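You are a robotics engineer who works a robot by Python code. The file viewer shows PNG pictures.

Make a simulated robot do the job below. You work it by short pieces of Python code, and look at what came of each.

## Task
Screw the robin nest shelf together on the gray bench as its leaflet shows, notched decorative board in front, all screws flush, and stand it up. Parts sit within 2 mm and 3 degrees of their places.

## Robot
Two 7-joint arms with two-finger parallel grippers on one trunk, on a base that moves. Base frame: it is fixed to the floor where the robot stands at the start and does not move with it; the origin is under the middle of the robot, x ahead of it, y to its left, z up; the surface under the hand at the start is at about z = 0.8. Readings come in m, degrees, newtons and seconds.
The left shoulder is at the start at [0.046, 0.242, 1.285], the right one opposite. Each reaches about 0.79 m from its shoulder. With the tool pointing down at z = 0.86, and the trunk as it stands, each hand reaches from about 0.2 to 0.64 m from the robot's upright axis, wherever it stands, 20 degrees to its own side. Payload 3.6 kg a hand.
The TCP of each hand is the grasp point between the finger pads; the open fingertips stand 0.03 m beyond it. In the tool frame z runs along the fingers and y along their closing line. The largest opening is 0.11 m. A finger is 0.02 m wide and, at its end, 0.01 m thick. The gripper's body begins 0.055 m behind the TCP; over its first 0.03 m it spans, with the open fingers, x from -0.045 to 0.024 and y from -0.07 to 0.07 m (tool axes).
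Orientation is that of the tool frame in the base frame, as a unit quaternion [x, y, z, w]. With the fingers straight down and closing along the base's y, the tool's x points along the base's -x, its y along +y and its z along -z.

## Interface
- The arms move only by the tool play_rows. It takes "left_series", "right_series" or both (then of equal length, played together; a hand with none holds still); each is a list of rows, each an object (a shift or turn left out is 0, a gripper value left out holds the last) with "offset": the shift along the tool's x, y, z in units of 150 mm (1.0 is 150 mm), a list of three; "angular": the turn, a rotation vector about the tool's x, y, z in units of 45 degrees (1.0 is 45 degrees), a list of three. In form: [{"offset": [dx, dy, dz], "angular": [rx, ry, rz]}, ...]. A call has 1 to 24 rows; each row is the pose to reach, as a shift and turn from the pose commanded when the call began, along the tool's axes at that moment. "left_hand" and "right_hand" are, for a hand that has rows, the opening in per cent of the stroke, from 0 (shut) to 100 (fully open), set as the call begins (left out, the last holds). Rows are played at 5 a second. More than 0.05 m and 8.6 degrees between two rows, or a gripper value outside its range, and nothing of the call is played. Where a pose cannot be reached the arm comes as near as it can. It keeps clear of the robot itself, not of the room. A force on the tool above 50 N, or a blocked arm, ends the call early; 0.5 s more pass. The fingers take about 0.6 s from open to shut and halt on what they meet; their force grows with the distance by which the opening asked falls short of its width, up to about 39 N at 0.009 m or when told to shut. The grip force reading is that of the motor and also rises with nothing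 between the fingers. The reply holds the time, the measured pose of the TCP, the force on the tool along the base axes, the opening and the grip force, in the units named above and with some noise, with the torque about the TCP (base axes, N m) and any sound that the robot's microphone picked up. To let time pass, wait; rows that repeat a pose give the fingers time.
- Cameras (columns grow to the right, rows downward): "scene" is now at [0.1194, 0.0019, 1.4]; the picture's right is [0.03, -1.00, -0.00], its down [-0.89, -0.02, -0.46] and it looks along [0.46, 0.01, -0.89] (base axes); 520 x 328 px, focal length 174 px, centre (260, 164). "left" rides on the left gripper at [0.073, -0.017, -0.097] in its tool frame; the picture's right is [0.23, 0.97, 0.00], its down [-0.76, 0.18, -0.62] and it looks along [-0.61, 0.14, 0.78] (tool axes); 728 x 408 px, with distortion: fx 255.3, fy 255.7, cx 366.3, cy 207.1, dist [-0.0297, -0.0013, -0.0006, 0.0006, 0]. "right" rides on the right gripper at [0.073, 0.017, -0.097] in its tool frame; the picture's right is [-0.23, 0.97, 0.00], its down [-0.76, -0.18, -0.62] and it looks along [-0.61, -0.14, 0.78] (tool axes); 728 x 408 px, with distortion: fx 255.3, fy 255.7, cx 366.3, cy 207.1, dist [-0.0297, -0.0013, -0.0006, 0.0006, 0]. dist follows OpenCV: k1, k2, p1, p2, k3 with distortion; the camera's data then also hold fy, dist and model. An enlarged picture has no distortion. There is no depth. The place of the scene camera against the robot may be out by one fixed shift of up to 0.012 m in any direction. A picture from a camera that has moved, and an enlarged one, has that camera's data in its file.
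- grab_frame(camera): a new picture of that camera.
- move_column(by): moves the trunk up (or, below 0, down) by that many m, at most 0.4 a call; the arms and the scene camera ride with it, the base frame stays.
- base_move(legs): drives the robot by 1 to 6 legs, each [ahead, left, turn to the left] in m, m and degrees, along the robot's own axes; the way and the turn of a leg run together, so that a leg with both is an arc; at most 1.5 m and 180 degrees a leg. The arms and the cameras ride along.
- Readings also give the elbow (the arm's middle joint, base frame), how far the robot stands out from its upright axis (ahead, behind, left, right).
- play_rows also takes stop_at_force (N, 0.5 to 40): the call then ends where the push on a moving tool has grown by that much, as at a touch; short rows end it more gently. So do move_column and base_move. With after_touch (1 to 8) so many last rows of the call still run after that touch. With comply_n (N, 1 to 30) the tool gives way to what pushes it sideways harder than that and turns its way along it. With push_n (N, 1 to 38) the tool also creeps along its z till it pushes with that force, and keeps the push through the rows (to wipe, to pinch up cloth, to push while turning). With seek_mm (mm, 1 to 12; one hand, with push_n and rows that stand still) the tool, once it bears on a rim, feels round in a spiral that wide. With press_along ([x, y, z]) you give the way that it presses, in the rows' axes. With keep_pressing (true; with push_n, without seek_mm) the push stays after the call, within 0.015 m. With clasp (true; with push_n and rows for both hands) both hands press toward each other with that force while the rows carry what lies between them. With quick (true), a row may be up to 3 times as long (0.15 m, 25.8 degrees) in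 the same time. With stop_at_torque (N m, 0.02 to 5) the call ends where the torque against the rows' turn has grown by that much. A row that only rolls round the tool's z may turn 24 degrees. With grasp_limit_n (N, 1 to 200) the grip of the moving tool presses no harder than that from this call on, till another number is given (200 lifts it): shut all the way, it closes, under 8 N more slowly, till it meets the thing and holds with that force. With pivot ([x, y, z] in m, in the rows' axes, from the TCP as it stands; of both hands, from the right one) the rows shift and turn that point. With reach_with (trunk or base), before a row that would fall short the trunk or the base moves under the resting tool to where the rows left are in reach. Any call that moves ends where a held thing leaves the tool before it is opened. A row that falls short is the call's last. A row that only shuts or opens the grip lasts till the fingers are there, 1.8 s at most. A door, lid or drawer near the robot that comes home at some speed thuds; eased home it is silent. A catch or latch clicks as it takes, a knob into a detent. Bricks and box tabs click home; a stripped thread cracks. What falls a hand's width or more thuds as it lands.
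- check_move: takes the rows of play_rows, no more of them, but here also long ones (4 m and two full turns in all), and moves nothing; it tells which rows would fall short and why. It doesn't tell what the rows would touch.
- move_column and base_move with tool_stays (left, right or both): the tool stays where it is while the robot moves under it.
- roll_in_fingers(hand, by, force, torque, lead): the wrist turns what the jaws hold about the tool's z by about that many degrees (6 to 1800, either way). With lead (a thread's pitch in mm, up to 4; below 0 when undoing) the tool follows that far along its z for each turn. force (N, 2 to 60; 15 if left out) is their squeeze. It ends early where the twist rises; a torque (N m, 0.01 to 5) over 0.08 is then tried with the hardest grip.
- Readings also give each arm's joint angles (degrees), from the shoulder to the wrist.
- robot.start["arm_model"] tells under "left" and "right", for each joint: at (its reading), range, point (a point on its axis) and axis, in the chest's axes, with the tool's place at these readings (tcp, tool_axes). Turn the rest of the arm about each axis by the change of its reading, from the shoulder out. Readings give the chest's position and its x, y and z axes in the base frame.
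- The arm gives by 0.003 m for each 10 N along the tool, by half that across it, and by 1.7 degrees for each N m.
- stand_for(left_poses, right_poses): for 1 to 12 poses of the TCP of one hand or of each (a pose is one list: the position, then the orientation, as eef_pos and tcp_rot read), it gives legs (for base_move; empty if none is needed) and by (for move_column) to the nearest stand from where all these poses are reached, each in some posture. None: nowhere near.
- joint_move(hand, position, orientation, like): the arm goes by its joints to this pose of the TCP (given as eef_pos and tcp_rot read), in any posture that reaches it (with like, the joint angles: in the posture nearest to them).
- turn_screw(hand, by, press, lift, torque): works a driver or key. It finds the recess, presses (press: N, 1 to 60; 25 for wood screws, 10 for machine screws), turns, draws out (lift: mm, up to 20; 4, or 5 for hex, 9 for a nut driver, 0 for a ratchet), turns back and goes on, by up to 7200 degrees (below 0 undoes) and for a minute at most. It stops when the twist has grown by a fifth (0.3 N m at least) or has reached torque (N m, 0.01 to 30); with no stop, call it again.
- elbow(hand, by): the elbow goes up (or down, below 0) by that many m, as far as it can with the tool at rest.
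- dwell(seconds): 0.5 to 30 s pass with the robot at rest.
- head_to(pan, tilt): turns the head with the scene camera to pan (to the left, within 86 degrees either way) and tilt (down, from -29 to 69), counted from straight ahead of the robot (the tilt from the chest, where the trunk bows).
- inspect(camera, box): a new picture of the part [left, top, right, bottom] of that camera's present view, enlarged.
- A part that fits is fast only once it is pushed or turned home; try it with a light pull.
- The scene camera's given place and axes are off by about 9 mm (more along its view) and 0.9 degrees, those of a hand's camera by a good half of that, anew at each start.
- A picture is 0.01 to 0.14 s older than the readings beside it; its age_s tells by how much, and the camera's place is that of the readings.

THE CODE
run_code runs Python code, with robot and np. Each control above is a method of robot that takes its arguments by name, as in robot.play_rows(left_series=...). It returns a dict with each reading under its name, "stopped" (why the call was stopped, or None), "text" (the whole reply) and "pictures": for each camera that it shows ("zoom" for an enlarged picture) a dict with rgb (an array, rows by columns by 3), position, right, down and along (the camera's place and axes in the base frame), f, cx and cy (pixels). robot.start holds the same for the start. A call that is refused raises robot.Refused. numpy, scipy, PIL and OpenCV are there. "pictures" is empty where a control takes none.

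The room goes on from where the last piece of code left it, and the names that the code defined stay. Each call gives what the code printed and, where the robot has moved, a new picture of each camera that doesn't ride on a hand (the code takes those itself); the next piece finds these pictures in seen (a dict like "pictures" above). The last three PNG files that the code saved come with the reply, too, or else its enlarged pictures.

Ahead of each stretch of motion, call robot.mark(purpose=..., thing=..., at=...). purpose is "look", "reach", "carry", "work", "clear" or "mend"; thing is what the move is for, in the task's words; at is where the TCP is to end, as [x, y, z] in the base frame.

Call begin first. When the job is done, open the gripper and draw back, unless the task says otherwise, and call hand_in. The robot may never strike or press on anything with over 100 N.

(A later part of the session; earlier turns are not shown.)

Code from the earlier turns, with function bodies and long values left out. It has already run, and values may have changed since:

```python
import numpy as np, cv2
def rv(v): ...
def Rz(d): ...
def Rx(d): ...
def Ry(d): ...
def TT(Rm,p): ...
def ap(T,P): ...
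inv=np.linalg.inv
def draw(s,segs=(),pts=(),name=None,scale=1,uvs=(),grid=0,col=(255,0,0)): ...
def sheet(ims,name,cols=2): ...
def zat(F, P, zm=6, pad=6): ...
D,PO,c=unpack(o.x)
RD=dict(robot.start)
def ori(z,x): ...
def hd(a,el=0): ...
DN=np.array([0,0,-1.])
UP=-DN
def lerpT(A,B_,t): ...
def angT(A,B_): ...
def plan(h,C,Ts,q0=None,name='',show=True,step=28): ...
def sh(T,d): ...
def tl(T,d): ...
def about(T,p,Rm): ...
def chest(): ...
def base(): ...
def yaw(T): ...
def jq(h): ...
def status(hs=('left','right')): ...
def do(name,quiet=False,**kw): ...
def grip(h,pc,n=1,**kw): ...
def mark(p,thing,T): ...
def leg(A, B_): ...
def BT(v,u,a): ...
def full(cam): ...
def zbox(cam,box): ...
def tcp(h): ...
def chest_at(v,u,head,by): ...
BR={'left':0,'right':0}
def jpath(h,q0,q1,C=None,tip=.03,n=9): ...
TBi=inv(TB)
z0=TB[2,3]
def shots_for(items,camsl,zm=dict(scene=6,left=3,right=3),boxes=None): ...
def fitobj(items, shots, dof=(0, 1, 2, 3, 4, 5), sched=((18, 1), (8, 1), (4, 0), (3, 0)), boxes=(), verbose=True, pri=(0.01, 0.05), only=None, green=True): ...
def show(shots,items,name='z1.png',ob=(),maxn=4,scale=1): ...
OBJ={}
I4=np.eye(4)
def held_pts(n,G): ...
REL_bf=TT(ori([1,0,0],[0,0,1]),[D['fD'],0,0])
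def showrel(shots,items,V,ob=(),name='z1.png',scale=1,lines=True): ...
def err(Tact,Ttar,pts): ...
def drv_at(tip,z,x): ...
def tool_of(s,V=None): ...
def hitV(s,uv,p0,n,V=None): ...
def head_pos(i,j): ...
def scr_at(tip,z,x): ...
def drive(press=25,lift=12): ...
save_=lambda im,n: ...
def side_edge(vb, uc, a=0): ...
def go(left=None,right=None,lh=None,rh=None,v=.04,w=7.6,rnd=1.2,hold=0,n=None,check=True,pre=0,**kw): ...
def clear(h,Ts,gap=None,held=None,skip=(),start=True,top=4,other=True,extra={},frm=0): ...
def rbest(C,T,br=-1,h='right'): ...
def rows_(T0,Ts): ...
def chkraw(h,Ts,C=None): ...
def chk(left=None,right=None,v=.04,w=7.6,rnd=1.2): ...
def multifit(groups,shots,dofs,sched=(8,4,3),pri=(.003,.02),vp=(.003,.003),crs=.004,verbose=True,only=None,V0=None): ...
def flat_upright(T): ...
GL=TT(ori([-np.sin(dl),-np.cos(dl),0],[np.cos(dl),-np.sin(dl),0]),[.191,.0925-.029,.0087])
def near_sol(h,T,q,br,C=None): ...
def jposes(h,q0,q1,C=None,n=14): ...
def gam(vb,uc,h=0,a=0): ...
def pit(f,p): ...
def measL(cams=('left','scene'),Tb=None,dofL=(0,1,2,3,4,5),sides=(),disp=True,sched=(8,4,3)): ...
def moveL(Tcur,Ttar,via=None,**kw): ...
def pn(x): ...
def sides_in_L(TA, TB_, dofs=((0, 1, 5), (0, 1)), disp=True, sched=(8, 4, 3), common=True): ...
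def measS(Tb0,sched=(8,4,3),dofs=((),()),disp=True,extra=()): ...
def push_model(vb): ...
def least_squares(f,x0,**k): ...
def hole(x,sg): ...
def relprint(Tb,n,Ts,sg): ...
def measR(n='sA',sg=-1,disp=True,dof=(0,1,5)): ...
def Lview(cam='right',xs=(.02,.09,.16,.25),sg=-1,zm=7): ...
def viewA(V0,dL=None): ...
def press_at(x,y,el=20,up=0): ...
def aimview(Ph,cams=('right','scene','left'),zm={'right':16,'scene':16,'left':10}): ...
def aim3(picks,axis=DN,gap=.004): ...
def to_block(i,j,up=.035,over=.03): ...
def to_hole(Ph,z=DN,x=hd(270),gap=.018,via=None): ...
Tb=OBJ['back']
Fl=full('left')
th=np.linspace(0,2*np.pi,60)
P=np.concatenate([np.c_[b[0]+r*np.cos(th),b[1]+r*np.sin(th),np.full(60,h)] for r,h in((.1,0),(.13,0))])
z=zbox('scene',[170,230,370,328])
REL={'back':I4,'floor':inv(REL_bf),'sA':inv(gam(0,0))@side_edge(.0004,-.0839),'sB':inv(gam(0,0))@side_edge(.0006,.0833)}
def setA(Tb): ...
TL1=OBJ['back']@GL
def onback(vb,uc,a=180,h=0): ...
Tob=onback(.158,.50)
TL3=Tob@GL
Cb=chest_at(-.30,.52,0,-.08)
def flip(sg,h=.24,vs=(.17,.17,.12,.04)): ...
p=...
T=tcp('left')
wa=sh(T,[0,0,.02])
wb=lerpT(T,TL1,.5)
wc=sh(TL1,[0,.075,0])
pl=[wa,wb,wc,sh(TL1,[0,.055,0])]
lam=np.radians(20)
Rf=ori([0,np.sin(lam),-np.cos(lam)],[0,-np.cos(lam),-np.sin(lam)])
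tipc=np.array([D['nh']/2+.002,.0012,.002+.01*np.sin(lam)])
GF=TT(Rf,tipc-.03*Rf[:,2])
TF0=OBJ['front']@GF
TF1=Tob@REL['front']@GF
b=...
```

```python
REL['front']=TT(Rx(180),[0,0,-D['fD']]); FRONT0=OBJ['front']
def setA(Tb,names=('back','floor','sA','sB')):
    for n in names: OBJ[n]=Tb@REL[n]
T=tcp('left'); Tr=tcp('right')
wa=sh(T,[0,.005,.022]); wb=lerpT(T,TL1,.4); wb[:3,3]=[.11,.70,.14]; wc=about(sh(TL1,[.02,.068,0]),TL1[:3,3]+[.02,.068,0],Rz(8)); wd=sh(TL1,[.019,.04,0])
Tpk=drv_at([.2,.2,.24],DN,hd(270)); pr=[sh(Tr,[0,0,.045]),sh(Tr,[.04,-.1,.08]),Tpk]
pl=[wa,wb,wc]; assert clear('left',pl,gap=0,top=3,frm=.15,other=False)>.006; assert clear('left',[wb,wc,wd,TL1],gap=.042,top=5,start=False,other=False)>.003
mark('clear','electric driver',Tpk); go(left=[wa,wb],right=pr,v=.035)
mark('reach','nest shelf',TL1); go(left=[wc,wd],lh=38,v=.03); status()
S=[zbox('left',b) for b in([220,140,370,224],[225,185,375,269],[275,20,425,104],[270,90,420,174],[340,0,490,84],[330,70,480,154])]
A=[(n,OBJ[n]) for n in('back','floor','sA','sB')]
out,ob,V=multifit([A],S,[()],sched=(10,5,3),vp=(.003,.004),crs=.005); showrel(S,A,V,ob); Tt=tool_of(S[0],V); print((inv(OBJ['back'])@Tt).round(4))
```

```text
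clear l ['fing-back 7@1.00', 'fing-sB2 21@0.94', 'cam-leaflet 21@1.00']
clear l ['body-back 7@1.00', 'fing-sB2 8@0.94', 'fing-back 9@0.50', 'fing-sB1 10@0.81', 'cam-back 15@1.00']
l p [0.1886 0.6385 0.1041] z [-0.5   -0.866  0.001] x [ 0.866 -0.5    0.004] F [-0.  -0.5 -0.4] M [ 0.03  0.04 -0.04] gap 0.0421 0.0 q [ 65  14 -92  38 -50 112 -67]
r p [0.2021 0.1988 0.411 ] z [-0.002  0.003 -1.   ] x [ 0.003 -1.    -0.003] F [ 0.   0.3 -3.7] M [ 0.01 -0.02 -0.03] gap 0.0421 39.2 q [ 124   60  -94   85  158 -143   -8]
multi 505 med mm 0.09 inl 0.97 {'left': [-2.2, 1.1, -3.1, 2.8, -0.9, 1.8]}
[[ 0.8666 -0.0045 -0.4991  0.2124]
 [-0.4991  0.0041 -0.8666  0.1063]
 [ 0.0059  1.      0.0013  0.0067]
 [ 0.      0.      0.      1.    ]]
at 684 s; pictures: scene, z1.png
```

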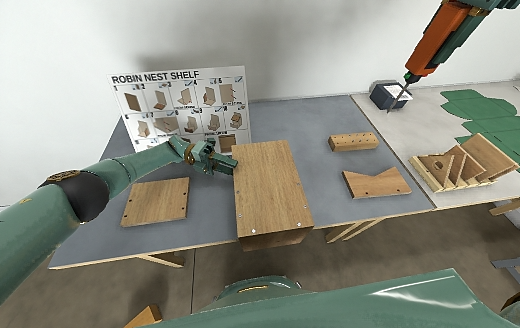

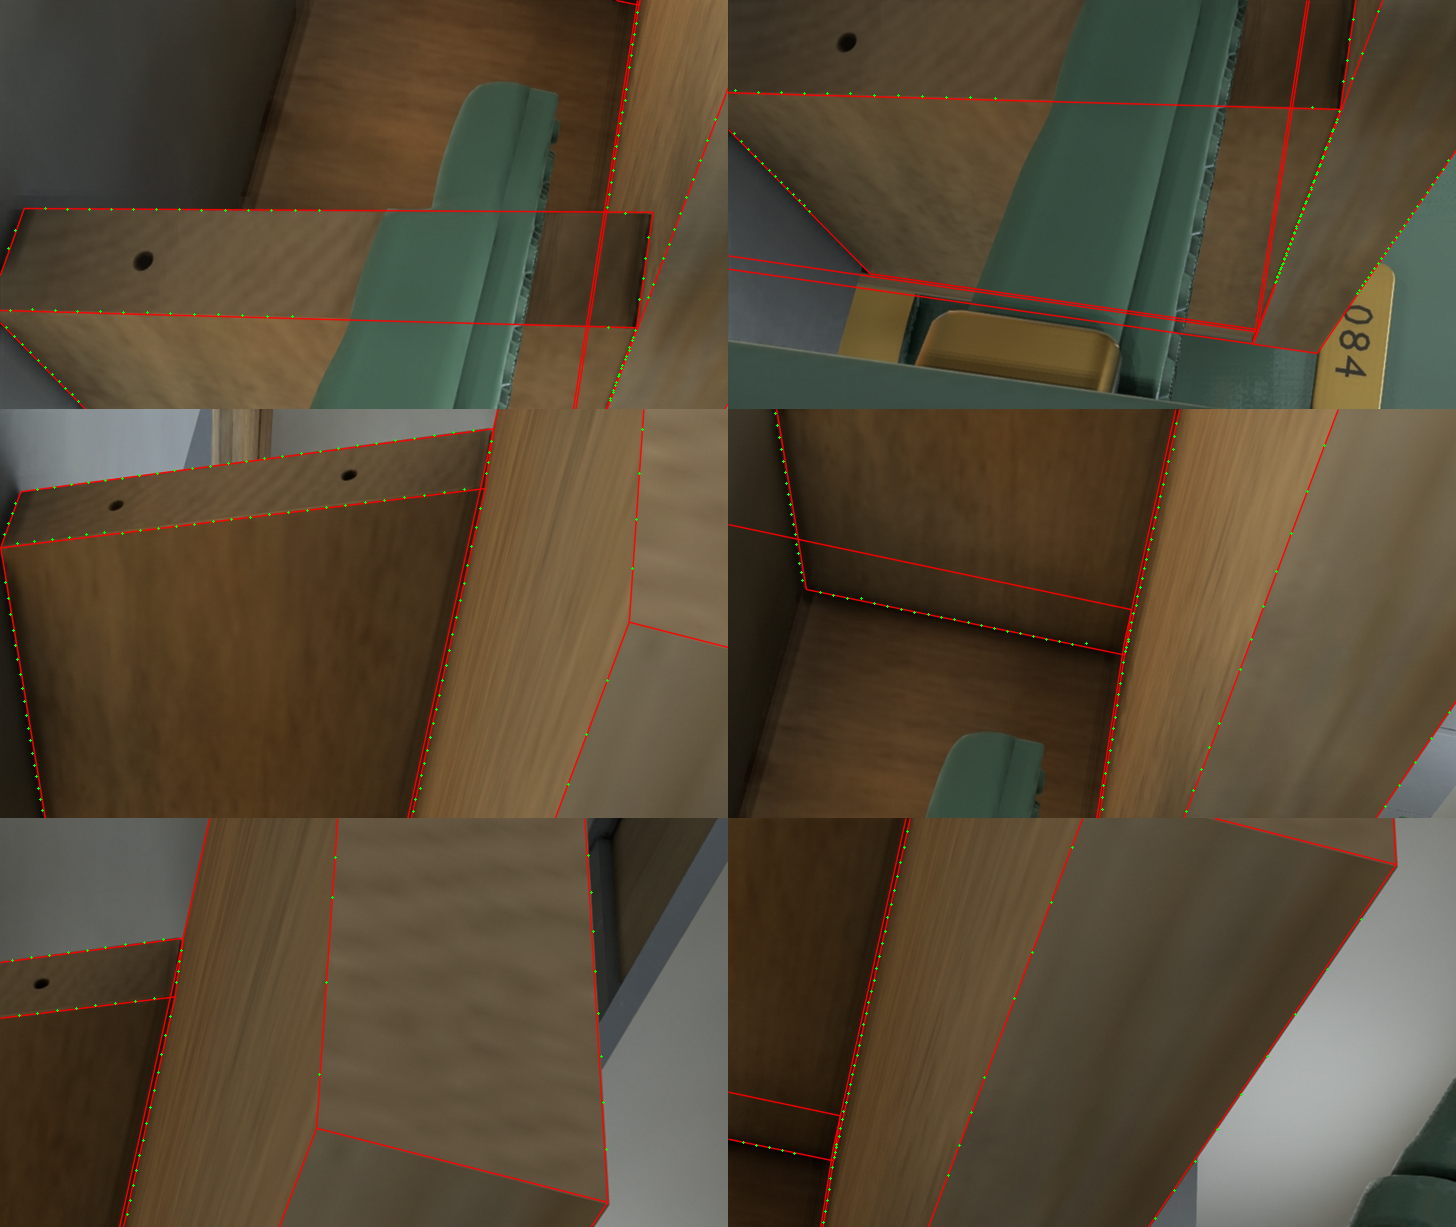

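```python
GL2=sh(GL,[-.002,-.001,0]); Tg=tcp('left')@inv(Tt)@OBJ['back']@GL2
go(left=[Tg],v=.02,check=False); grip('left',0); status(['left'])
Gb=inv(GL2); HA={n:held_pts(n,Gb@REL[n]) for n in('back','floor','sA','sB')}
for n in('back','floor','sA','sB'): OBJ.pop(n)
Tob=onback(.158,.50); TL3=Tob@GL2; T=tcp('left'); Cb=chest_at(-.30,.52,0,-.08)
Tup=TT(Ry(-8)@T[:3,:3],[T[0,3]-.008,T[1,3],.245])
def flip2(T0):
    out=[]
    for a,yw,p in((45,5,[.12,.53,.29]),(90,20,[.08,.55,.25]),(135,10,[.02,.56,.15]),(175,0,[-.025,.563,.06])):
        out.append(TT(Rz(yw)@Ry(-a)@(OBJ0@GL2)[:3,:3],p))
    return out+[sh(TL3,[0,0,.022])]
OBJ0=gam(0,.5); Tup2=sh(Tup,[-.022,-.084,0]); fl=flip2(Tup2)
clear('left',[Tup2]+fl,held=HA,start=False,top=7)
print(chkraw('left',[Tup2]+fl+[TL3],Cb)); p=plan('left',Cb,[Tup2]+fl+[TL3],None,'flip'); print(p[::3].round(0).astype(int).tolist())
print('min v',[round(min(ap(X,p)[:,0].min() for p in HA.values()),3) for X in [Tup2]+fl])
```

```text
l p [0.1657 0.5932 0.1069] z [-0.502 -0.865 -0.001] x [ 0.865 -0.502  0.004] F [ 0.2  0.5 -0.2] M [-0.03 -0.09 -0.01] gap 0.0173 39.1 q [ 63  15 -89  50 -47  98 -57]
clear l ['back-bench 10@0.73', 'fing-bench 14@1.00', 'floor-bench 18@0.29', 'body-bench 18@0.97', 'sB-bench 35@0.73', 'sA-bench 36@0.73', 'body-apron 39@0.99']
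every row is in reach
flip l no solution at 14 / 26 [0.05  0.555 0.2  ] L=0.248
Traceback (most recent call last):
  File "code186", line 14, in <module>
    print(chkraw('left',[Tup2]+fl+[TL3],Cb)); p=plan('left',Cb,[Tup2]+fl+[TL3],None,'flip'); print(p[::3].round(0).astype(int).tolist())
                                                                                                   ~^^^^^
TypeError: 'NoneType' object is not subscriptable
at 687 s; pictures: scene
```

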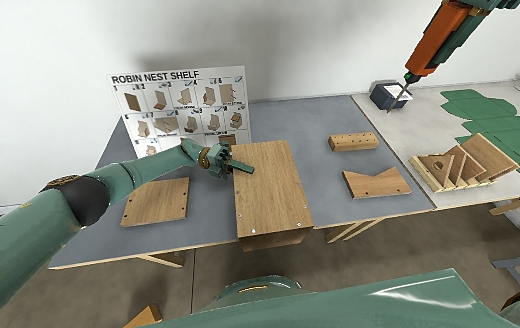

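```python
def flip2():
    return [TT(Rz(yw)@Ry(-a)@(OBJ0@GL2)[:3,:3],p) for a,yw,p in((45,0,[.15,.51,.292]),(90,8,[.14,.51,.245]),(135,5,[.07,.53,.16]),(172,0,[-.02,.558,.07]))]+[sh(TL3,[0,0,.022])]
fl=flip2(); d=clear('left',[Tup2]+fl,held=HA,start=False,top=7)
print(chkraw('left',[Tup2]+fl+[TL3],Cb)); p=plan('left',Cb,[Tup2]+fl+[TL3],None,'flip'); print(p[::3].round(0).astype(int).tolist() if p is not None else None)
pu=[sh(T,[-.002,0,.02]),sh(T,[-.006,0,.1]),Tup]; clear('left',pu,held=HA,top=3,frm=.15)
mark('carry','nest shelf',TL3); go(left=pu,v=.025); status(['left'])
Tb=tcp('left')@Gb; A=[(n,Tb@REL[n]) for n in('back','floor')]
S=shots_for(A,['scene'],zm={'scene':3}); M,ob=fitobj(A,S,sched=((20,0),(10,0),(5,0),(3,0))); show(S,[(n,M@X) for n,X in A],ob=ob); save_(full('left').rgb,'z2.png')
```

```text
clear l ['fing-bench 14@0.99', 'body-bench 16@0.94', 'back-bench 19@0.71', 'floor-bench 20@0.29', 'floor-leaflet 20@0.54', 'sA-bench 39@0.99', 'sB-bench 39@0.99']
every row is in reach
flip         l [  94   25 -113   80  -13   77  -54] -> [  43   41 -117  104  -89  -59 -117] cost 16 marg 12 elb [0.06 0.87 0.38] [-0.1   0.95  0.19] wr(ch) [ 0.18  0.21 -0.38]
[[94, 25, -113, 80, -13, 77, -54], [102, 28, -112, 86, -18, 67, -60], [109, 31, -115, 95, -19, 52, -66], [116, 32, -124, 108, -10, 25, -78], [114, 34, -126, 120, 4, -3, -101], [94, 42, -116, 130, 4, -27, -126], [75, 45, -116, 132, -25, -40, -131], [54, 48, -115, 125, -65, -45, -130], [44, 44, -116, 110, -88, -56, -121]]
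clear l ['floor-bench 8@0.23', 'floor-apron 28@0.23', 'sB-bench 35@0.23']
l p [0.1582 0.593  0.2445] z [-0.5   -0.862 -0.089] x [ 0.852 -0.508  0.129] F [-0.1 -0.4 -7.9] M [ 0.46 -0.7  -0.03] gap 0.0173 38.5 q [ 75  28 -85  80 -43  79 -37]
fit ['back', 'floor'] 167 med mm 0.04 inl 0.94 d [ 3.2  3.  -2.1] [ 0.14 -0.08  0.04] sd [1.1 0.3 0.5 7.2 6.1 2.8]
at 689 s; pictures: scene, z1.png, z2.png
```

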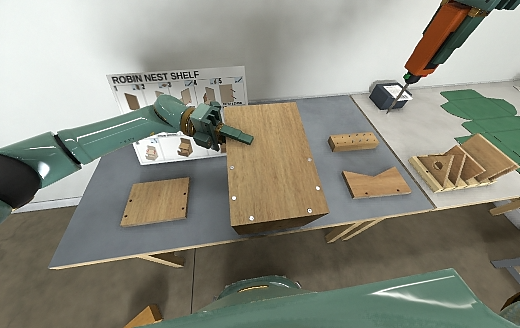

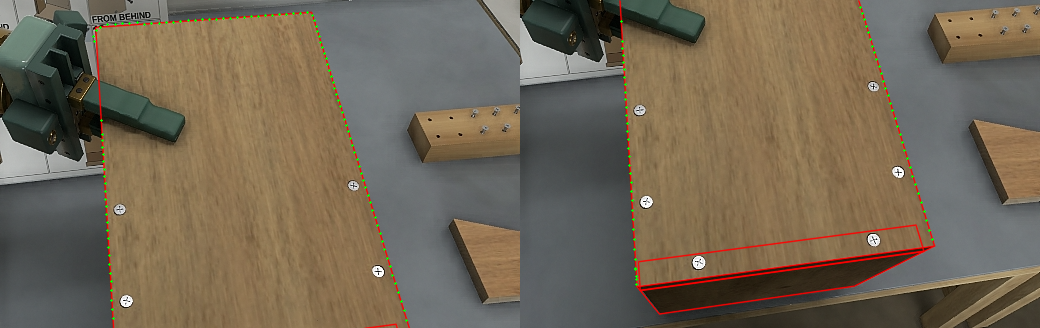

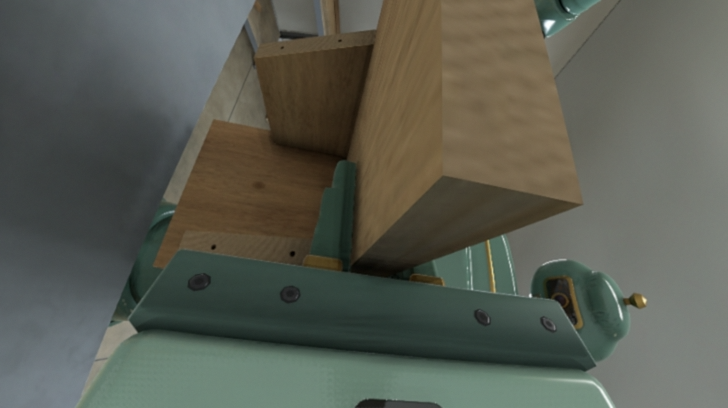

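```python
def cmdpose(h):
    T=tcp(h); F=TBi[:3,:3]@RD[h+'_wrist_force']; M=TBi[:3,:3]@RD[h+'_moment']
    return TT(rv(np.radians(-1.7*M))@T[:3,:3],T[:3,3]-F*.00015)
_tcp=globals().get('_tcp',tcp); OVR={}
def tcp(h): return OVR[h] if h in OVR else _tcp(h)
def goc(h,Ts,**kw):
    # rows counted from the estimated commanded pose (for loads that change on the way)
    OVR[h]=cmdpose(h)
    try: return go(**{h:Ts},**kw)
    finally: OVR.clear()
do('base_move',legs=[leg(base(),BT(-.30,.52,0))]); print(base()[:3,3],yaw(base()))
fl=flip2(); fl[-1]=sh(TL3,[0,0,.025]); d=clear('left',fl,held=HA,top=5,frm=.15); assert d>.012
goc('left',fl,v=.03,w=6); status(['left'])
Tb=tcp('left')@Gb; PT=[[0,-.09,.0174],[0,.09,.0174],[.16,-.09,.0174],[.16,.09,.0174]]; err(Tb,Tob,PT)
A=[(n,Tb@REL[n]) for n in('back','floor','sA','sB')]
S=shots_for(A,['scene'],zm={'scene':4}); M,ob=fitobj(A,S,sched=((20,0),(10,0),(5,0),(3,0))); show(S,[(n,M@X) for n,X in A],ob=ob); err(M@Tb,Tob,PT); save_(full('left').rgb,'z2.png')
```

```text
[-0.302   0.5217 -0.7979] 0.6038463330062099
clear l ['body-bench 16@0.95', 'fing-bench 17@0.99', 'back-bench 19@0.71', 'floor-bench 20@0.29', 'floor-leaflet 20@0.54']
l p [-0.0264  0.5643  0.0268] z [ 0.494 -0.869 -0.009] x [-0.869 -0.494 -0.019] F [-0.8 -0.1 -7.8] M [0.51 0.78 0.  ] gap 0.0173 39.2 q [   1   42  -62  107 -153  -26  -90]
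off mm [[3.7, 0.7, 17.8], [4.8, 0.7, 20.9], [3.7, 1.8, 15.9], [4.9, 1.8, 18.9]] rot deg [ 0.96 -0.7  -0.38]
no edges
off mm [[3.7, 0.7, 17.8], [4.8, 0.7, 20.9], [3.7, 1.8, 15.9], [4.9, 1.8, 18.9]] rot deg [ 0.96 -0.7  -0.38]
at 702 s; pictures: scene, z1.png, z2.png
```

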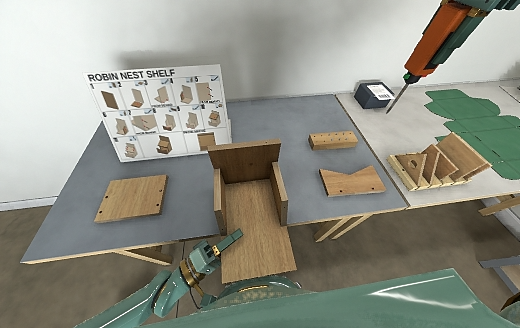

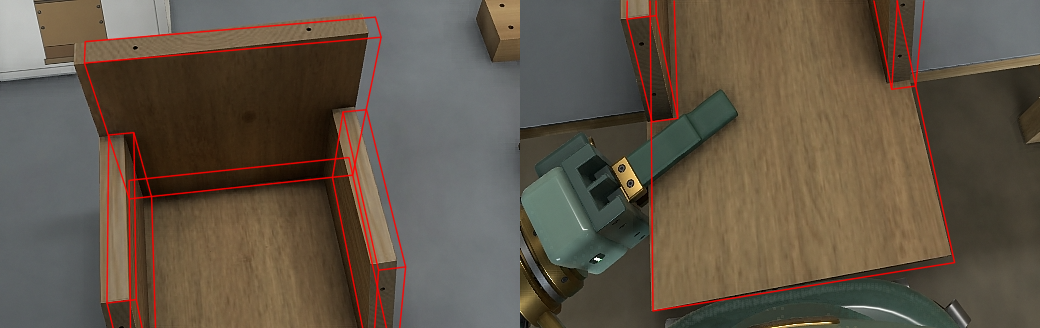

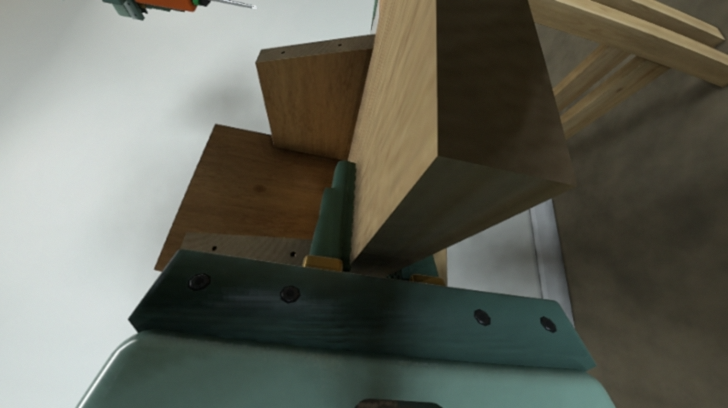

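```python
Tb0=sh(about(Tb,tcp('left')[:3,3],Rz(1.5)),[.002,.002,0]); A=[(n,Tb0@REL[n]) for n in('back','floor','sA','sB')]
S=shots_for(A,['scene'],zm={'scene':4})
out,ob,V=multifit([A],S,[(0,1,2,3,4,5)],sched=(12,6,3),crs=0,pri=(.004,.02),vp=(.001,.001)); showrel(S,out[0],V,ob); Tbm=out[0][0][1]; err(Tbm,Tob,PT)
print('lower finger corner v',ap(tcp('left'),[[-.01,.01,.03],[.01,.01,.03]]).round(4))
```

```text
multi 382 med mm 0.12 inl 0.87 {'scene': [0.0, -0.1, -0.0, 0.1, -0.0, -0.0]}
off mm [[7.4, 7.4, 15.9], [4.9, 7.3, 18.2], [7.4, 5.2, 15.7], [4.9, 5.1, 18.0]] rot deg [ 0.73 -0.08  0.79]
lower finger corner v [[-0.0028  0.5433  0.0167]
 [-0.0202  0.5335  0.0164]]
at 702 s; pictures: z1.png
```

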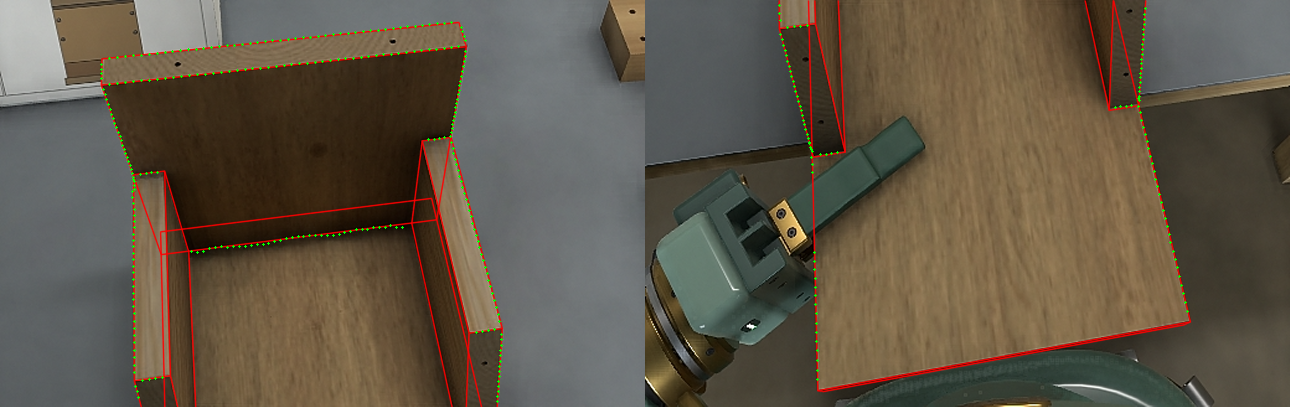

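```python
T=tcp('left'); Tt=onback(.158,.505,a=180.8); M=Tt@inv(Tbm); T1=M@T; print(ap(T1,[-.01,.01,.03]))
r=go(left=[sh(T1,[0,0,.008]),sh(T1,[0,0,-.004])],v=.004,rnd=.5,check=False,stop_at_force=3); status(['left'])
T=tcp('left'); Mo=TBi[:3,:3]@RD['left_moment']; Fo=TBi[:3,:3]@RD['left_wrist_force']
T2=TT(rv(np.radians(1.7*Mo))@T[:3,:3],T[:3,3]+[0,0,min(0,Fo[2])*.00018]); go(left=[T2],n=3,hold=2,check=False); status(['left']); print(TBi[:3,:3]@RD['left_mean force'])
```

```text
[-0.0089  0.541  -0.0005]
[play_rows] t=704.4 STOP: stopped in row 8 (left hand): the force on the tool changed by as much as was asked; the commanded pose now lies on the row's line, as far along as the tool got stopped in row 8 (left hand): the force on the tool changed by as much as was asked; the commanded pose now lies on the row's line, as far along as the tool got
l p [-0.0335  0.5629  0.0089] z [ 0.496 -0.868  0.013] x [-0.868 -0.496 -0.022] F [-1.2  1.7 -3.4] M [ 0.26  0.63 -0.06] gap 0.0173 39.0 q [   5   41  -68  101 -145  -33  -94]
l p [-0.0327  0.5628  0.0105] z [ 0.497 -0.868  0.005] x [-0.868 -0.497 -0.01 ] F [-0.3  1.8 -0.4] M [-0.03  0.52 -0.06] gap 0.0173 38.7 q [   6   42  -69  102 -142  -33  -95]
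[-0.8614  1.7209 -1.12  ]
at 706 s; pictures: scene
```

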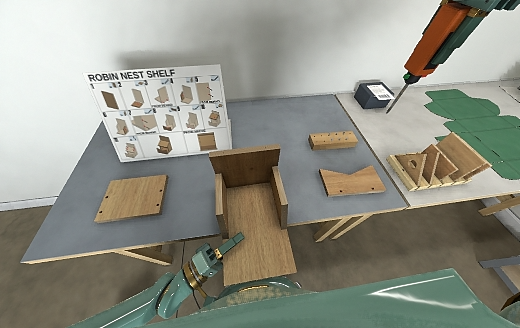

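```python
T=tcp('left'); setA(Tt); w1=tl(T,[0,0,-.078]); print(chk(left=[w1]))
mark('clear','nest shelf',w1); go(left=[w1],lh=45,pre=4,v=.025); status(['left'])
A=[(n,OBJ[n]) for n in('back','floor','sA','sB')]; S=shots_for(A,['scene'],zm={'scene':4})
out,ob,V=multifit([A],S,[(0,1,5)],sched=(12,6,3),crs=0,pri=(.005,.02),vp=(.001,.001)); showrel(S,out[0],V,ob); setA(out[0][0][1]); print(OBJ['back'].round(4))
TF1=OBJ['back']@REL['front']@GF; print(TF1.round(3))
Cp=chest_at(-.30,.36,-30,-.08); Cs=chest_at(-.30,.52,0,0)
for br in(1,-1):
    print(br,rbest(Cp,TF0,br,'left'),rbest(Cp,sh(TF0,[0,0,.16]),br,'left'),rbest(Cs,TF1,br,'left'))
```

```text
every row is in reach
l p [-0.0728  0.6306  0.0081] z [ 0.497 -0.868 -0.008] x [-0.868 -0.497 -0.002] F [0.6 0.6 0.5] M [-0.02  0.02  0.02] gap 0.0495 0.0 q [   1   53  -69  105 -141  -44  -91]
multi 390 med mm 0.13 inl 0.86 {'scene': [0.0, 0.3, 0.3, 1.4, -0.2, 0.1]}
[[-0.9999 -0.0146 -0.      0.16  ]
 [-0.0146  0.9999  0.      0.5055]
 [ 0.      0.     -1.      0.0174]
 [ 0.      0.      0.      1.    ]]
[[-0.014  1.     0.005  0.124]
 [ 0.94   0.015 -0.342  0.514]
 [-0.342  0.    -0.94   0.224]
 [ 0.     0.     0.     1.   ]]
1 [80, -4, -102, 60, -135, 112, -32] m19 [99, 0, -98, 74, -129, 128, -35] m23 [73, 22, -79, 100, -132, 91, 139] m32
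-1 [73, -3, -90, 60, 111, -123, -135] m20 [97, 1, -96, 74, 142, -131, -122] m22 [52, 12, -52, 100, 99, -122, 19] m35
at 709 s; pictures: scene, z1.png
```

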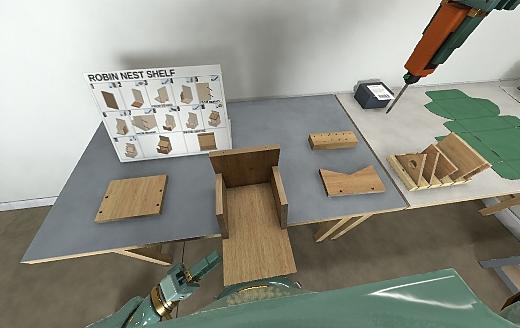

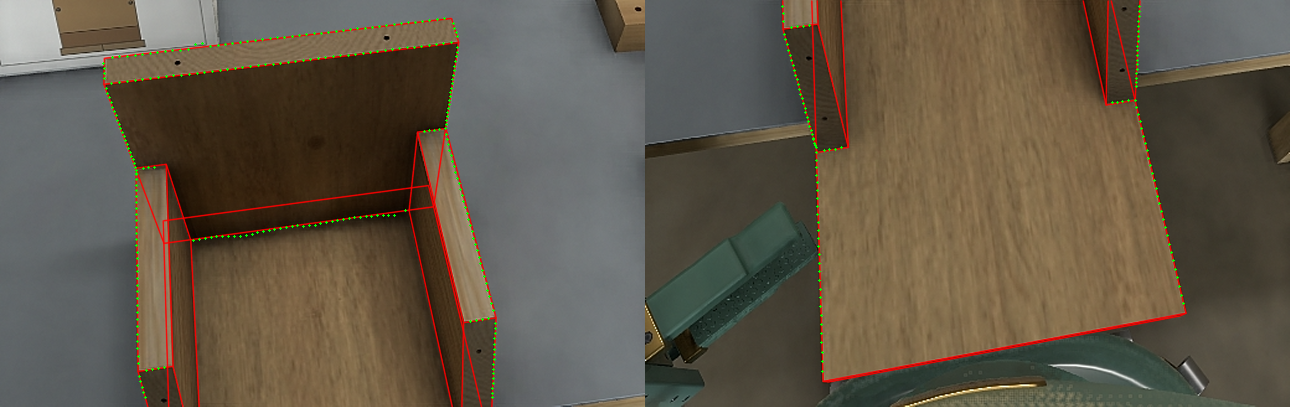

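```python
T=tcp('left'); Bp=BT(-.30,.36,-30); Mrel=base()@inv(Bp); Thi=Mrel@sh(TF0,[0,0,.245]); print(Thi.round(3))
for p1 in([-.05,.70,.16],[-.02,.70,.2]):
    w=TT(T[:3,:3],p1); print(chk(left=[sh(T,[0,.02,.03]),w])); qa=near_sol('left',w,[40,70,-90,130,-150,-30,-70],-1); qb=near_sol('left',Thi,[105,5,-98,74,-129,128,-35],1); print(qa.round(0),qb.round(0))
    clear('left',jposes('left',qa,qb),gap=.05,start=False,top=4)
jpath('left',qa,qb)
qa=jq('left'); clear('left',jposes('left',qa,qb),gap=.05,start=False,top=4); jpath('left',qa,qb)
```

```text
[[ 0.438 -0.885 -0.16   0.155]
 [-0.831 -0.467  0.303  0.535]
 [-0.342  0.    -0.94   0.279]
 [ 0.     0.     0.     1.   ]]
every row is in reach
[  37.   83. -102.  134. -118.  -46.  -98.] [ 107.    2.  -97.   76. -124.  134.  -38.]
clear l ['fing-floor -9@0.80', 'body-floor -9@0.68', 'cam-floor -9@0.54', 'fing-sB -8@0.36']
every row is in reach
[  17.   87.  -70.  138. -121.  -38.  -92.] [ 107.    2.  -97.   76. -124.  134.  -38.]
clear l ['fing-sB -9@0.55', 'fing-floor -9@0.63', 'body-floor -9@0.64', 'cam-floor -5@0.51']
   [-0.01  0.67  0.2 ] z [ 0.5  -0.87 -0.01] wr [-0.11  0.86  0.2 ] el [-0.22  1.07  0.37]
   [0.04 0.66 0.13] z [ 0.48 -0.85 -0.21] wr [-0.06  0.84  0.18] el [-0.19  1.06  0.33]
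   [0.09 0.63 0.09] z [ 0.41 -0.82 -0.41] wr [-0.    0.81  0.18] el [-0.15  1.03  0.29]
   [0.12 0.6  0.06] z [ 0.3  -0.74 -0.6 ] wr [0.06 0.77 0.19] el [-0.09  1.    0.28]
   [0.15 0.58 0.05] z [ 0.18 -0.61 -0.77] wr [0.11 0.72 0.22] el [-0.03  0.96  0.28]
   [0.17 0.57 0.07] z [ 0.06 -0.42 -0.91] wr [0.16 0.66 0.27] el [0.02 0.91 0.31]
   [0.18 0.56 0.11] z [-0.03 -0.18 -0.98] wr [0.19 0.6  0.32] el [0.06 0.86 0.36]
   [0.18 0.56 0.17] z [-0.09  0.08 -0.99] wr [0.2  0.54 0.39] el [0.08 0.8  0.41]
   [0.15 0.54 0.25] z [-0.16  0.3  -0.94] wr [0.19 0.48 0.46] el [0.07 0.74 0.47]
clear l ['fing-apron -50@0.37', 'body-apron -50@0.30', 'fing-bench -15@0.43', 'body-bench -15@0.30']
   [-0.06  0.61  0.01] z [ 0.5  -0.87 -0.01] wr [-0.17  0.8   0.01] el [-0.25  0.99  0.21]
   [ 0.01  0.57 -0.03] z [ 0.47 -0.86 -0.21] wr [-0.09  0.76  0.02] el [-0.2   0.97  0.19]
   [ 0.08  0.54 -0.05] z [ 0.4  -0.82 -0.41] wr [-0.01  0.72  0.04] el [-0.14  0.94  0.18]
   [ 0.12  0.52 -0.05] z [ 0.3  -0.74 -0.61] wr [0.06 0.68 0.08] el [-0.08  0.91  0.19]
   [ 0.16  0.51 -0.03] z [ 0.19 -0.6  -0.78] wr [0.12 0.64 0.14] el [-0.02  0.88  0.22]
   [0.18 0.51 0.01] z [ 0.08 -0.41 -0.91] wr [0.16 0.6  0.21] el [0.03 0.85 0.27]
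   [0.19 0.52 0.08] z [ 0.   -0.16 -0.99] wr [0.19 0.56 0.29] el [0.06 0.81 0.33]
   [0.18 0.54 0.16] z [-0.07  0.09 -0.99] wr [0.2  0.52 0.38] el [0.08 0.78 0.4 ]
   [0.15 0.54 0.25] z [-0.16  0.3  -0.94] wr [0.19 0.48 0.46] el [0.07 0.74 0.47]
at 709 s; pictures: scene
```

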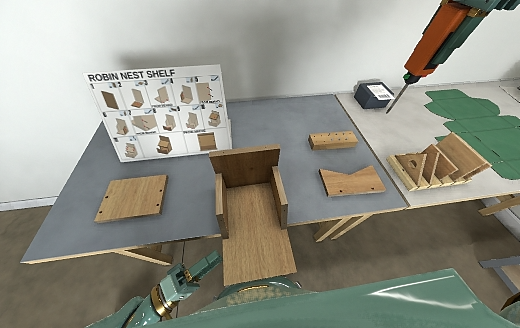

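```python
Thi=Mrel@sh(TF0,[0,0,.235])
cands={}
cands['a']=[sh(T,[.0,.03,.05]),TT(ori(hd(-25,-10),hd(-115,40)),[.05,.72,.19]),TT(ori(hd(5,-50),hd(-60,35)),[.16,.66,.27]),Thi]
m=lerpT(T,Thi,.35); m[:3,3]=[.04,.72,.2]; m2=lerpT(T,Thi,.7); m2[:3,3]=[.14,.66,.275]
cands['b']=[sh(T,[.0,.03,.05]),m,m2,Thi]
for k_,P in cands.items():
    print(k_,chk(left=P)[:200]); clear('left',P,gap=.11,top=3,frm=.1); p=plan('left',chest(),[T]+P,jq('left'),k_)
    if p is not None: print(p[::3].round(0).astype(int).tolist())
    print('   then:',chkraw('left',P+[Mrel@TF0])[:200])
```

```text
a left hand would fall short: row 10, 11, 12, 13, 14, 15, 16, 17, 18, 19, 20, 21, 22, 23, 24 (row 10: joint 4 at its end (1 is at the shoulder); short by 0.02 m and 6.0 degrees; another posture of the a
clear l ['fing-floor 25@0.71', 'fing-bench 35@0.13', 'fing-back 39@0.10']
a l no solution at 8 / 24 [0.032 0.712 0.171] L=0.250
   then: left hand would fall short: row 2, 3, 4, 5 (row 2: joint 4 at its end (1 is at the shoulder); short by 0.018 m and 5.0 degrees; another posture of the arm reaches the last pose; with reach_with the ro
b left hand would fall short: row 7, 8, 9, 10, 11, 12, 13, 14, 15, 16, 17, 18, 19, 20, 21 (row 7: joint 4 at its end (1 is at the shoulder); short by 0.029 m and 7.0 degrees; another posture of the arm 
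clear l ['fing-bench 37@0.14', 'fing-back 42@0.11', 'fing-floor 56@0.81']
b l no solution at 6 / 21 [-0.008  0.695  0.139] L=0.247
   then: left hand would fall short: row 2, 3, 4, 5 (row 2: joint 4 at its end (1 is at the shoulder); short by 0.077 m and 18.0 degrees; another posture of the arm reaches the last pose; with reach_with the r
at 709 s; pictures: scene
```

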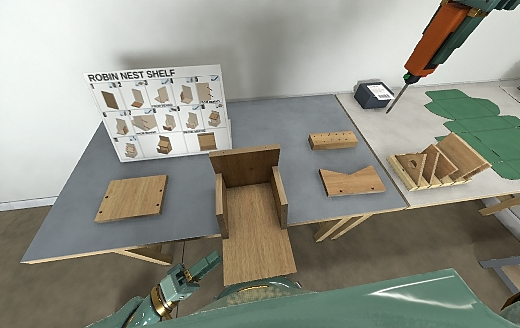

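```python
cands={}
def LP(f,p): X=lerpT(T,Thi,f); X[:3,3]=p; return X
cands['c']=[sh(T,[.01,.03,.06]),LP(.12,[.07,.69,.12]),LP(.45,[.18,.69,.2]),LP(.8,[.2,.63,.275]),Thi]
cands['d']=[sh(T,[.01,.03,.06]),TT(ori(hd(-50,-5),hd(-140,30)),[.1,.69,.13]),TT(ori(hd(-15,-30),hd(-90,50)),[.22,.69,.21]),TT(ori(hd(30,-60),hd(-50,10)),[.22,.62,.275]),Thi]
for k_,P in cands.items():
    print(k_,chk(left=P)[:200]); clear('left',P,gap=.11,top=3,frm=.1); p=plan('left',chest(),[T]+P,jq('left'),k_)
    if p is not None: print(p[::3].round(0).astype(int).tolist())
```

```text
c every row is in reach
clear l ['fing-bench 16@0.13', 'body-bench 22@0.14', 'fing-floor 33@0.77']
c            l [   3   53  -73  104 -137  -45  -93] -> [ 110    1 -103   76  154 -126 -125] cost 43 marg 9 elb [-0.24  0.99  0.21] [0.07 0.74 0.48] wr(ch) [ 0.43 -0.04  0.08]
[[3, 53, -73, 104, -137, -45, -93], [23, 65, -94, 117, -118, -49, -103], [48, 69, -108, 123, -96, -42, -109], [70, 70, -115, 129, -59, -33, -130], [98, 62, -126, 135, 8, -44, -157], [112, 49, -121, 129, 59, -61, -161], [112, 35, -106, 116, 100, -89, -155], [111, 19, -101, 96, 129, -112, -141], [110, 1, -103, 76, 154, -126, -125]]
d every row is in reach
clear l ['body-bench 17@0.15', 'fing-bench 18@0.11', 'fing-floor 26@0.68']
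d            l [   3   53  -73  104 -137  -45  -93] -> [ 108    2 -100   76  153 -129 -123] cost 25 marg 11 elb [-0.24  0.99  0.21] [0.07 0.74 0.47] wr(ch) [ 0.43 -0.04  0.08]
[[3, 53, -73, 104, -137, -45, -93], [17, 65, -87, 117, -122, -47, -101], [38, 68, -98, 120, -105, -44, -91], [59, 67, -107, 120, -90, -39, -79], [70, 65, -107, 128, -33, -43, -109], [89, 56, -111, 130, 14, -63, -110], [102, 42, -109, 125, 59, -84, -109], [112, 25, -107, 110, 98, -100, -109], [110, 15, -101, 96, 124, -115, -115], [109, 5, -100, 82, 146, -125, -121]]
at 709 s; pictures: scene
```

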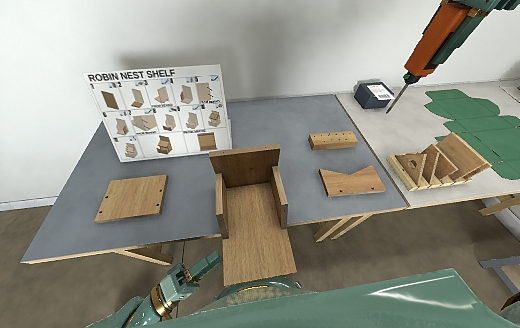

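```python
OBJ['front']=sh(FRONT0,[.0007,0,0]); TF0=OBJ['front']@GF
mark('reach','notched front board',TF0); go(left=cands['d'],lh=86); status(['left'])
do('base_move',legs=[leg(base(),Bp)]); print(base()[:3,3],yaw(base())); status()
P=[tl(TF0,[0,0,-.1]),tl(TF0,[0,0,-.035])]; d=clear('left',P+[TF0],top=5); print(chk(left=P+[TF0]))
```

```text
l p [0.1539 0.5349 0.2691] z [-0.157  0.3   -0.941] x [ 0.437 -0.833 -0.338] F [ 0.   0.  -0.5] M [-0.01  0.02 -0.01] gap 0.0942 0.0 q [ 103    2  -93   77  154 -138 -115]
[-0.2928  0.3541 -0.7979] -30.696153666993794
l p [0.0986 0.1365 0.2708] z [ 0.021  0.338 -0.941] x [-0.053 -0.939 -0.338] F [0.3 1.5 0.1] M [ 0.02  0.01 -0.01] gap 0.0942 0.0 q [ 104    2  -93   77  154 -138 -115]
r p [-0.0914 -0.2335  0.4108] z [-0.001  0.001 -1.   ] x [-0.51 -0.86 -0.  ] F [ 0.3  1.2 -2.3] M [-0.06 -0.    0.  ] gap 0.0421 39.1 q [ 123   60  -94   85  158 -142   -8]
clear l ['fing-front -9@0.95', 'fing-bench 2@0.95', 'cam-rack 8@0.68', 'wrist-rack 51@0.91', 'body-front 60@0.95']
every row is in reach
at 718 s; pictures: scene
```

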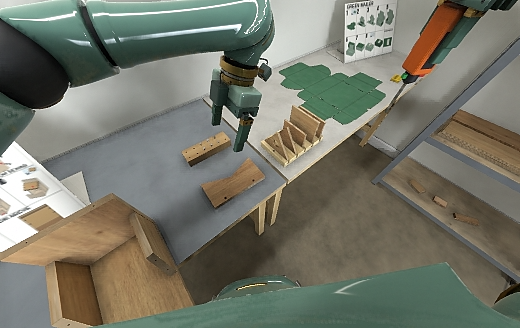

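```python
Fs=full('scene'); print('shelf foot',hitV(Fs,(375,182),[0,0,-z0],UP))
P=[sh(TF0,[0,0,.03])]; assert clear('left',P,top=4)>.008
go(left=P,v=.035); status(['left'])
S=shots_for([('front',OBJ['front'])],['left']); M,ob=fitobj([('front',OBJ['front'])],S,dof=(0,1,2,5),sched=((18,0),(8,0),(4,0),(3,0))); show(S,[('front',M@OBJ['front'])],ob=ob); save_(full('left').rgb,'z2.png')
TfL=M@OBJ['front']; print((inv(TfL)@tcp('left')).round(4)); print(GF.round(4))
```

```text
shelf foot [-0.2235 -1.0079 -0.7979]
clear l ['fing-front 15@1.00', 'cam-rack 30@0.78', 'fing-bench 32@1.00', 'wrist-rack 62@1.00']
l p [0.0997 0.139  0.065 ] z [ 0.014  0.343 -0.939] x [-0.046 -0.938 -0.344] F [ 0.4 -0.3  0.4] M [ 0.   -0.01  0.01] gap 0.0942 0.1 q [  74    0  -90   66  116 -126 -130]
fit ['front'] 89 med mm 0.02 inl 1.00 d [-1.4  1.4  2.4] [ 0.    0.   -0.01] sd [0.2 0.9 0.4 3.6]
[[ 0.0003 -1.     -0.0029  0.0363]
 [-0.9391 -0.0013  0.3437 -0.0104]
 [-0.3437  0.0026 -0.9391  0.0623]
 [ 0.      0.      0.      1.    ]]
[[ 0.     -1.      0.      0.0359]
 [-0.9397  0.      0.342  -0.0091]
 [-0.342  -0.     -0.9397  0.0336]
 [ 0.      0.      0.      1.    ]]
at 720 s; pictures: scene, z1.png, z2.png
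```

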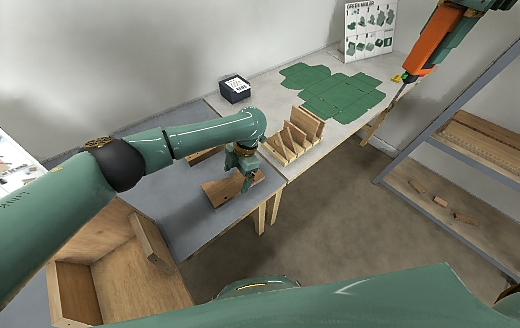

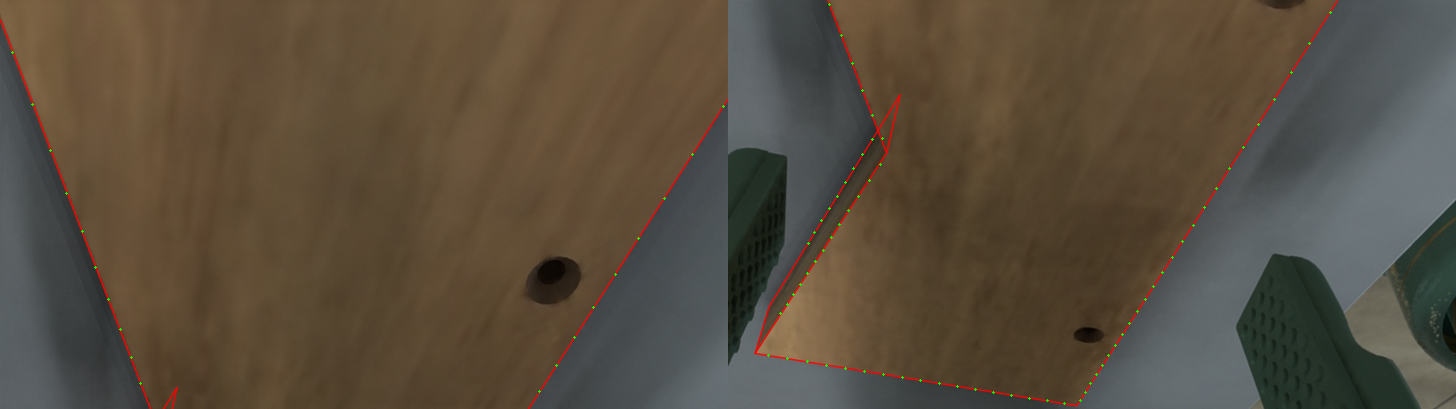

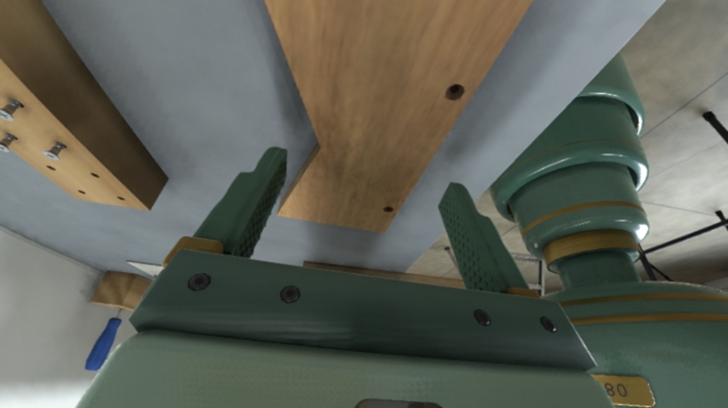

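```python
TF0=sh(TfL,[0,0,-.0005])@GF; r=go(left=[TF0],v=.012,stop_at_force=4); assert not r['stopped']
grip('left',0); status(['left'])
S=shots_for([('front',TfL)],['left']); M,ob=fitobj([('front',TfL)],S,dof=(0,1,2,5),sched=((14,0),(7,0),(4,0),(3,0))); TfL=M@TfL; show(S,[('front',TfL)],ob=ob)
Gn=inv(tcp('left'))@TfL; print(inv(Gn).round(4)); OBJ.pop('front'); HF={'front':held_pts('front',Gn)}
Tfr=OBJ['back']@REL['front']; TF1=Tfr@inv(Gn); Bs=BT(-.30,.52,0); Mrel=base()@inv(Bs); Th=Mrel@sh(TF1,[0,0,.05-.08]); T=tcp('left'); print(Th[:3,3],angT(T,Th))
P=[sh(T,[0,0,.04]),TT(Rz(40)@T[:3,:3],[.1,.15,.12]),TT(Rz(100)@T[:3,:3],[.09,.15,.17]),Th]
clear('left',P,held=HF,top=4,frm=.08); print(chk(left=P))
```

```text
l p [0.0982 0.1415 0.0353] z [ 0.02   0.341 -0.94 ] x [-0.045 -0.939 -0.341] F [-0.2  1.2  1.2] M [-0.21 -0.15 -0.01] gap 0.0716 39.2 q [  70   -1  -90   63  109 -123 -133]
fit ['front'] 55 med mm 0.01 inl 1.00 d [-1.1  0.4 -1.3] [0.   0.   0.04] sd [0.3 0.7 0.4 3.6]
[[ 0.0007 -1.      0.0036  0.0359]
 [-0.94    0.0006  0.3411 -0.0084]
 [-0.3411 -0.0036 -0.94    0.0339]
 [ 0.      0.      0.      1.    ]]
[0.0685 0.1322 0.1948] 152.90913627195528
clear l ['cam-rack 36@0.08', 'front-bench 46@0.08', 'fing-bench 48@0.08', 'front-rack 51@1.00']
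every row is in reach
at 723 s; pictures: scene, z1.png
```

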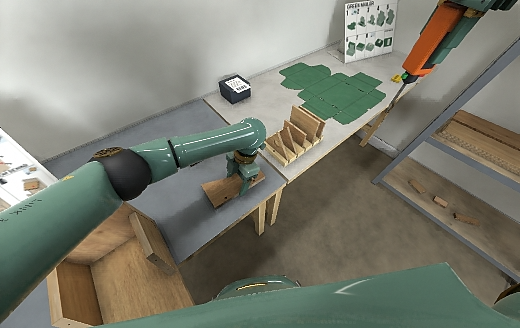

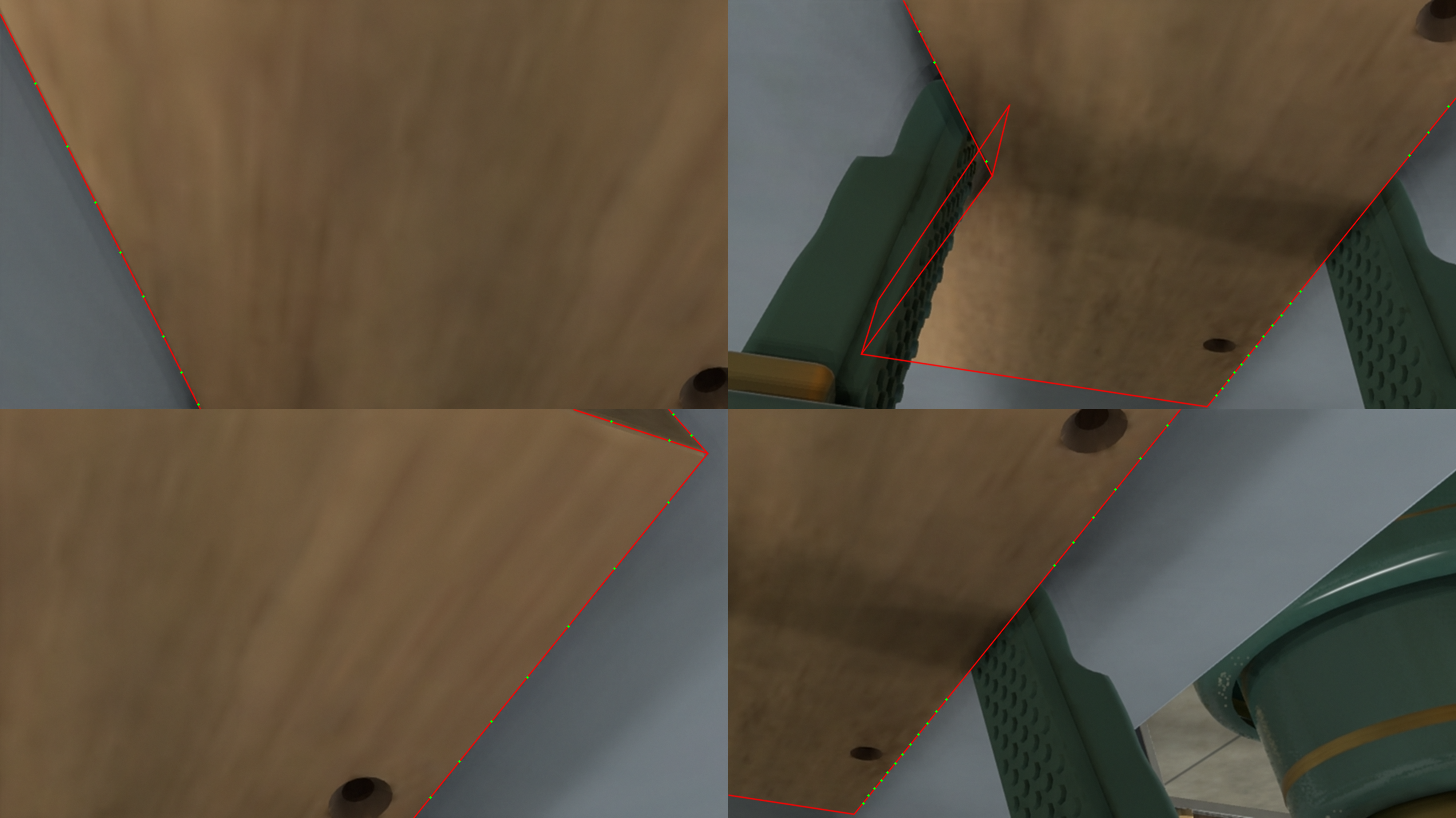

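```python
mark('carry','notched front board',TF1); go(left=P,v=.035,w=8.2); status(['left'])
do('move_column',by=.08); do('base_move',legs=[leg(base(),Bs)]); print(base()[:3,3],yaw(base())); status()
Tn=tcp('left')@Gn; S=shots_for([('front',Tn)],['left']); M,ob=fitobj([('front',Tn)],S,sched=((24,0),(12,0),(6,0),(3,0))); show(S,[('front',M@Tn)],ob=ob); save_(full('left').rgb,'z2.png')
PF=[[.0087,-.055,0],[.0087,.055,0],[.1,-.09,0]]; err(Tn,Tfr,PF); err(M@Tn,Tfr,PF)
```

```text
l p [0.0711 0.1321 0.1934] z [-0.177 -0.294 -0.939] x [ 0.47   0.813 -0.343] F [ 0.3  0.2 -0.7] M [0.03 0.02 0.02] gap 0.0716 38.8 q [ 96  23 -97 105 111 -74  12]
[-0.303   0.5245 -0.7979] -0.09615366699379255
l p [0.1269 0.5191 0.2737] z [ 0.006 -0.344 -0.939] x [-0.013  0.939 -0.344] F [-0.4  0.3 -2.2] M [-0.02 -0.02  0.03] gap 0.0716 38.8 q [ 89  23 -92 101 112 -79  11]
r p [0.1739 0.12   0.4923] z [ 0.001  0.001 -1.   ] x [-0.    -1.    -0.001] F [ 0.7 -0.4 -2.7] M [-0.03 -0.04  0.04] gap 0.0421 39.4 q [ 122   57  -98   80  155 -139  -13]
fit ['front'] 51 med mm 0.01 inl 1.00 d [ 0.   0.3 -0.2] [ 0.13 -0.02  0.1 ] sd [  2.2   1.3   3.2  31.7 145.5  20.5]
off mm [[3.1, 5.7, 48.9], [3.1, 5.7, 49.2], [3.1, 5.7, 48.4]] rot deg [-0.18 -0.26 -0.02]
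off mm [[3.0, 6.1, 48.9], [3.2, 6.1, 49.0], [3.0, 5.9, 48.4]] rot deg [-0.05 -0.28  0.08]
at 732 s; pictures: scene, z1.png, z2.png
```

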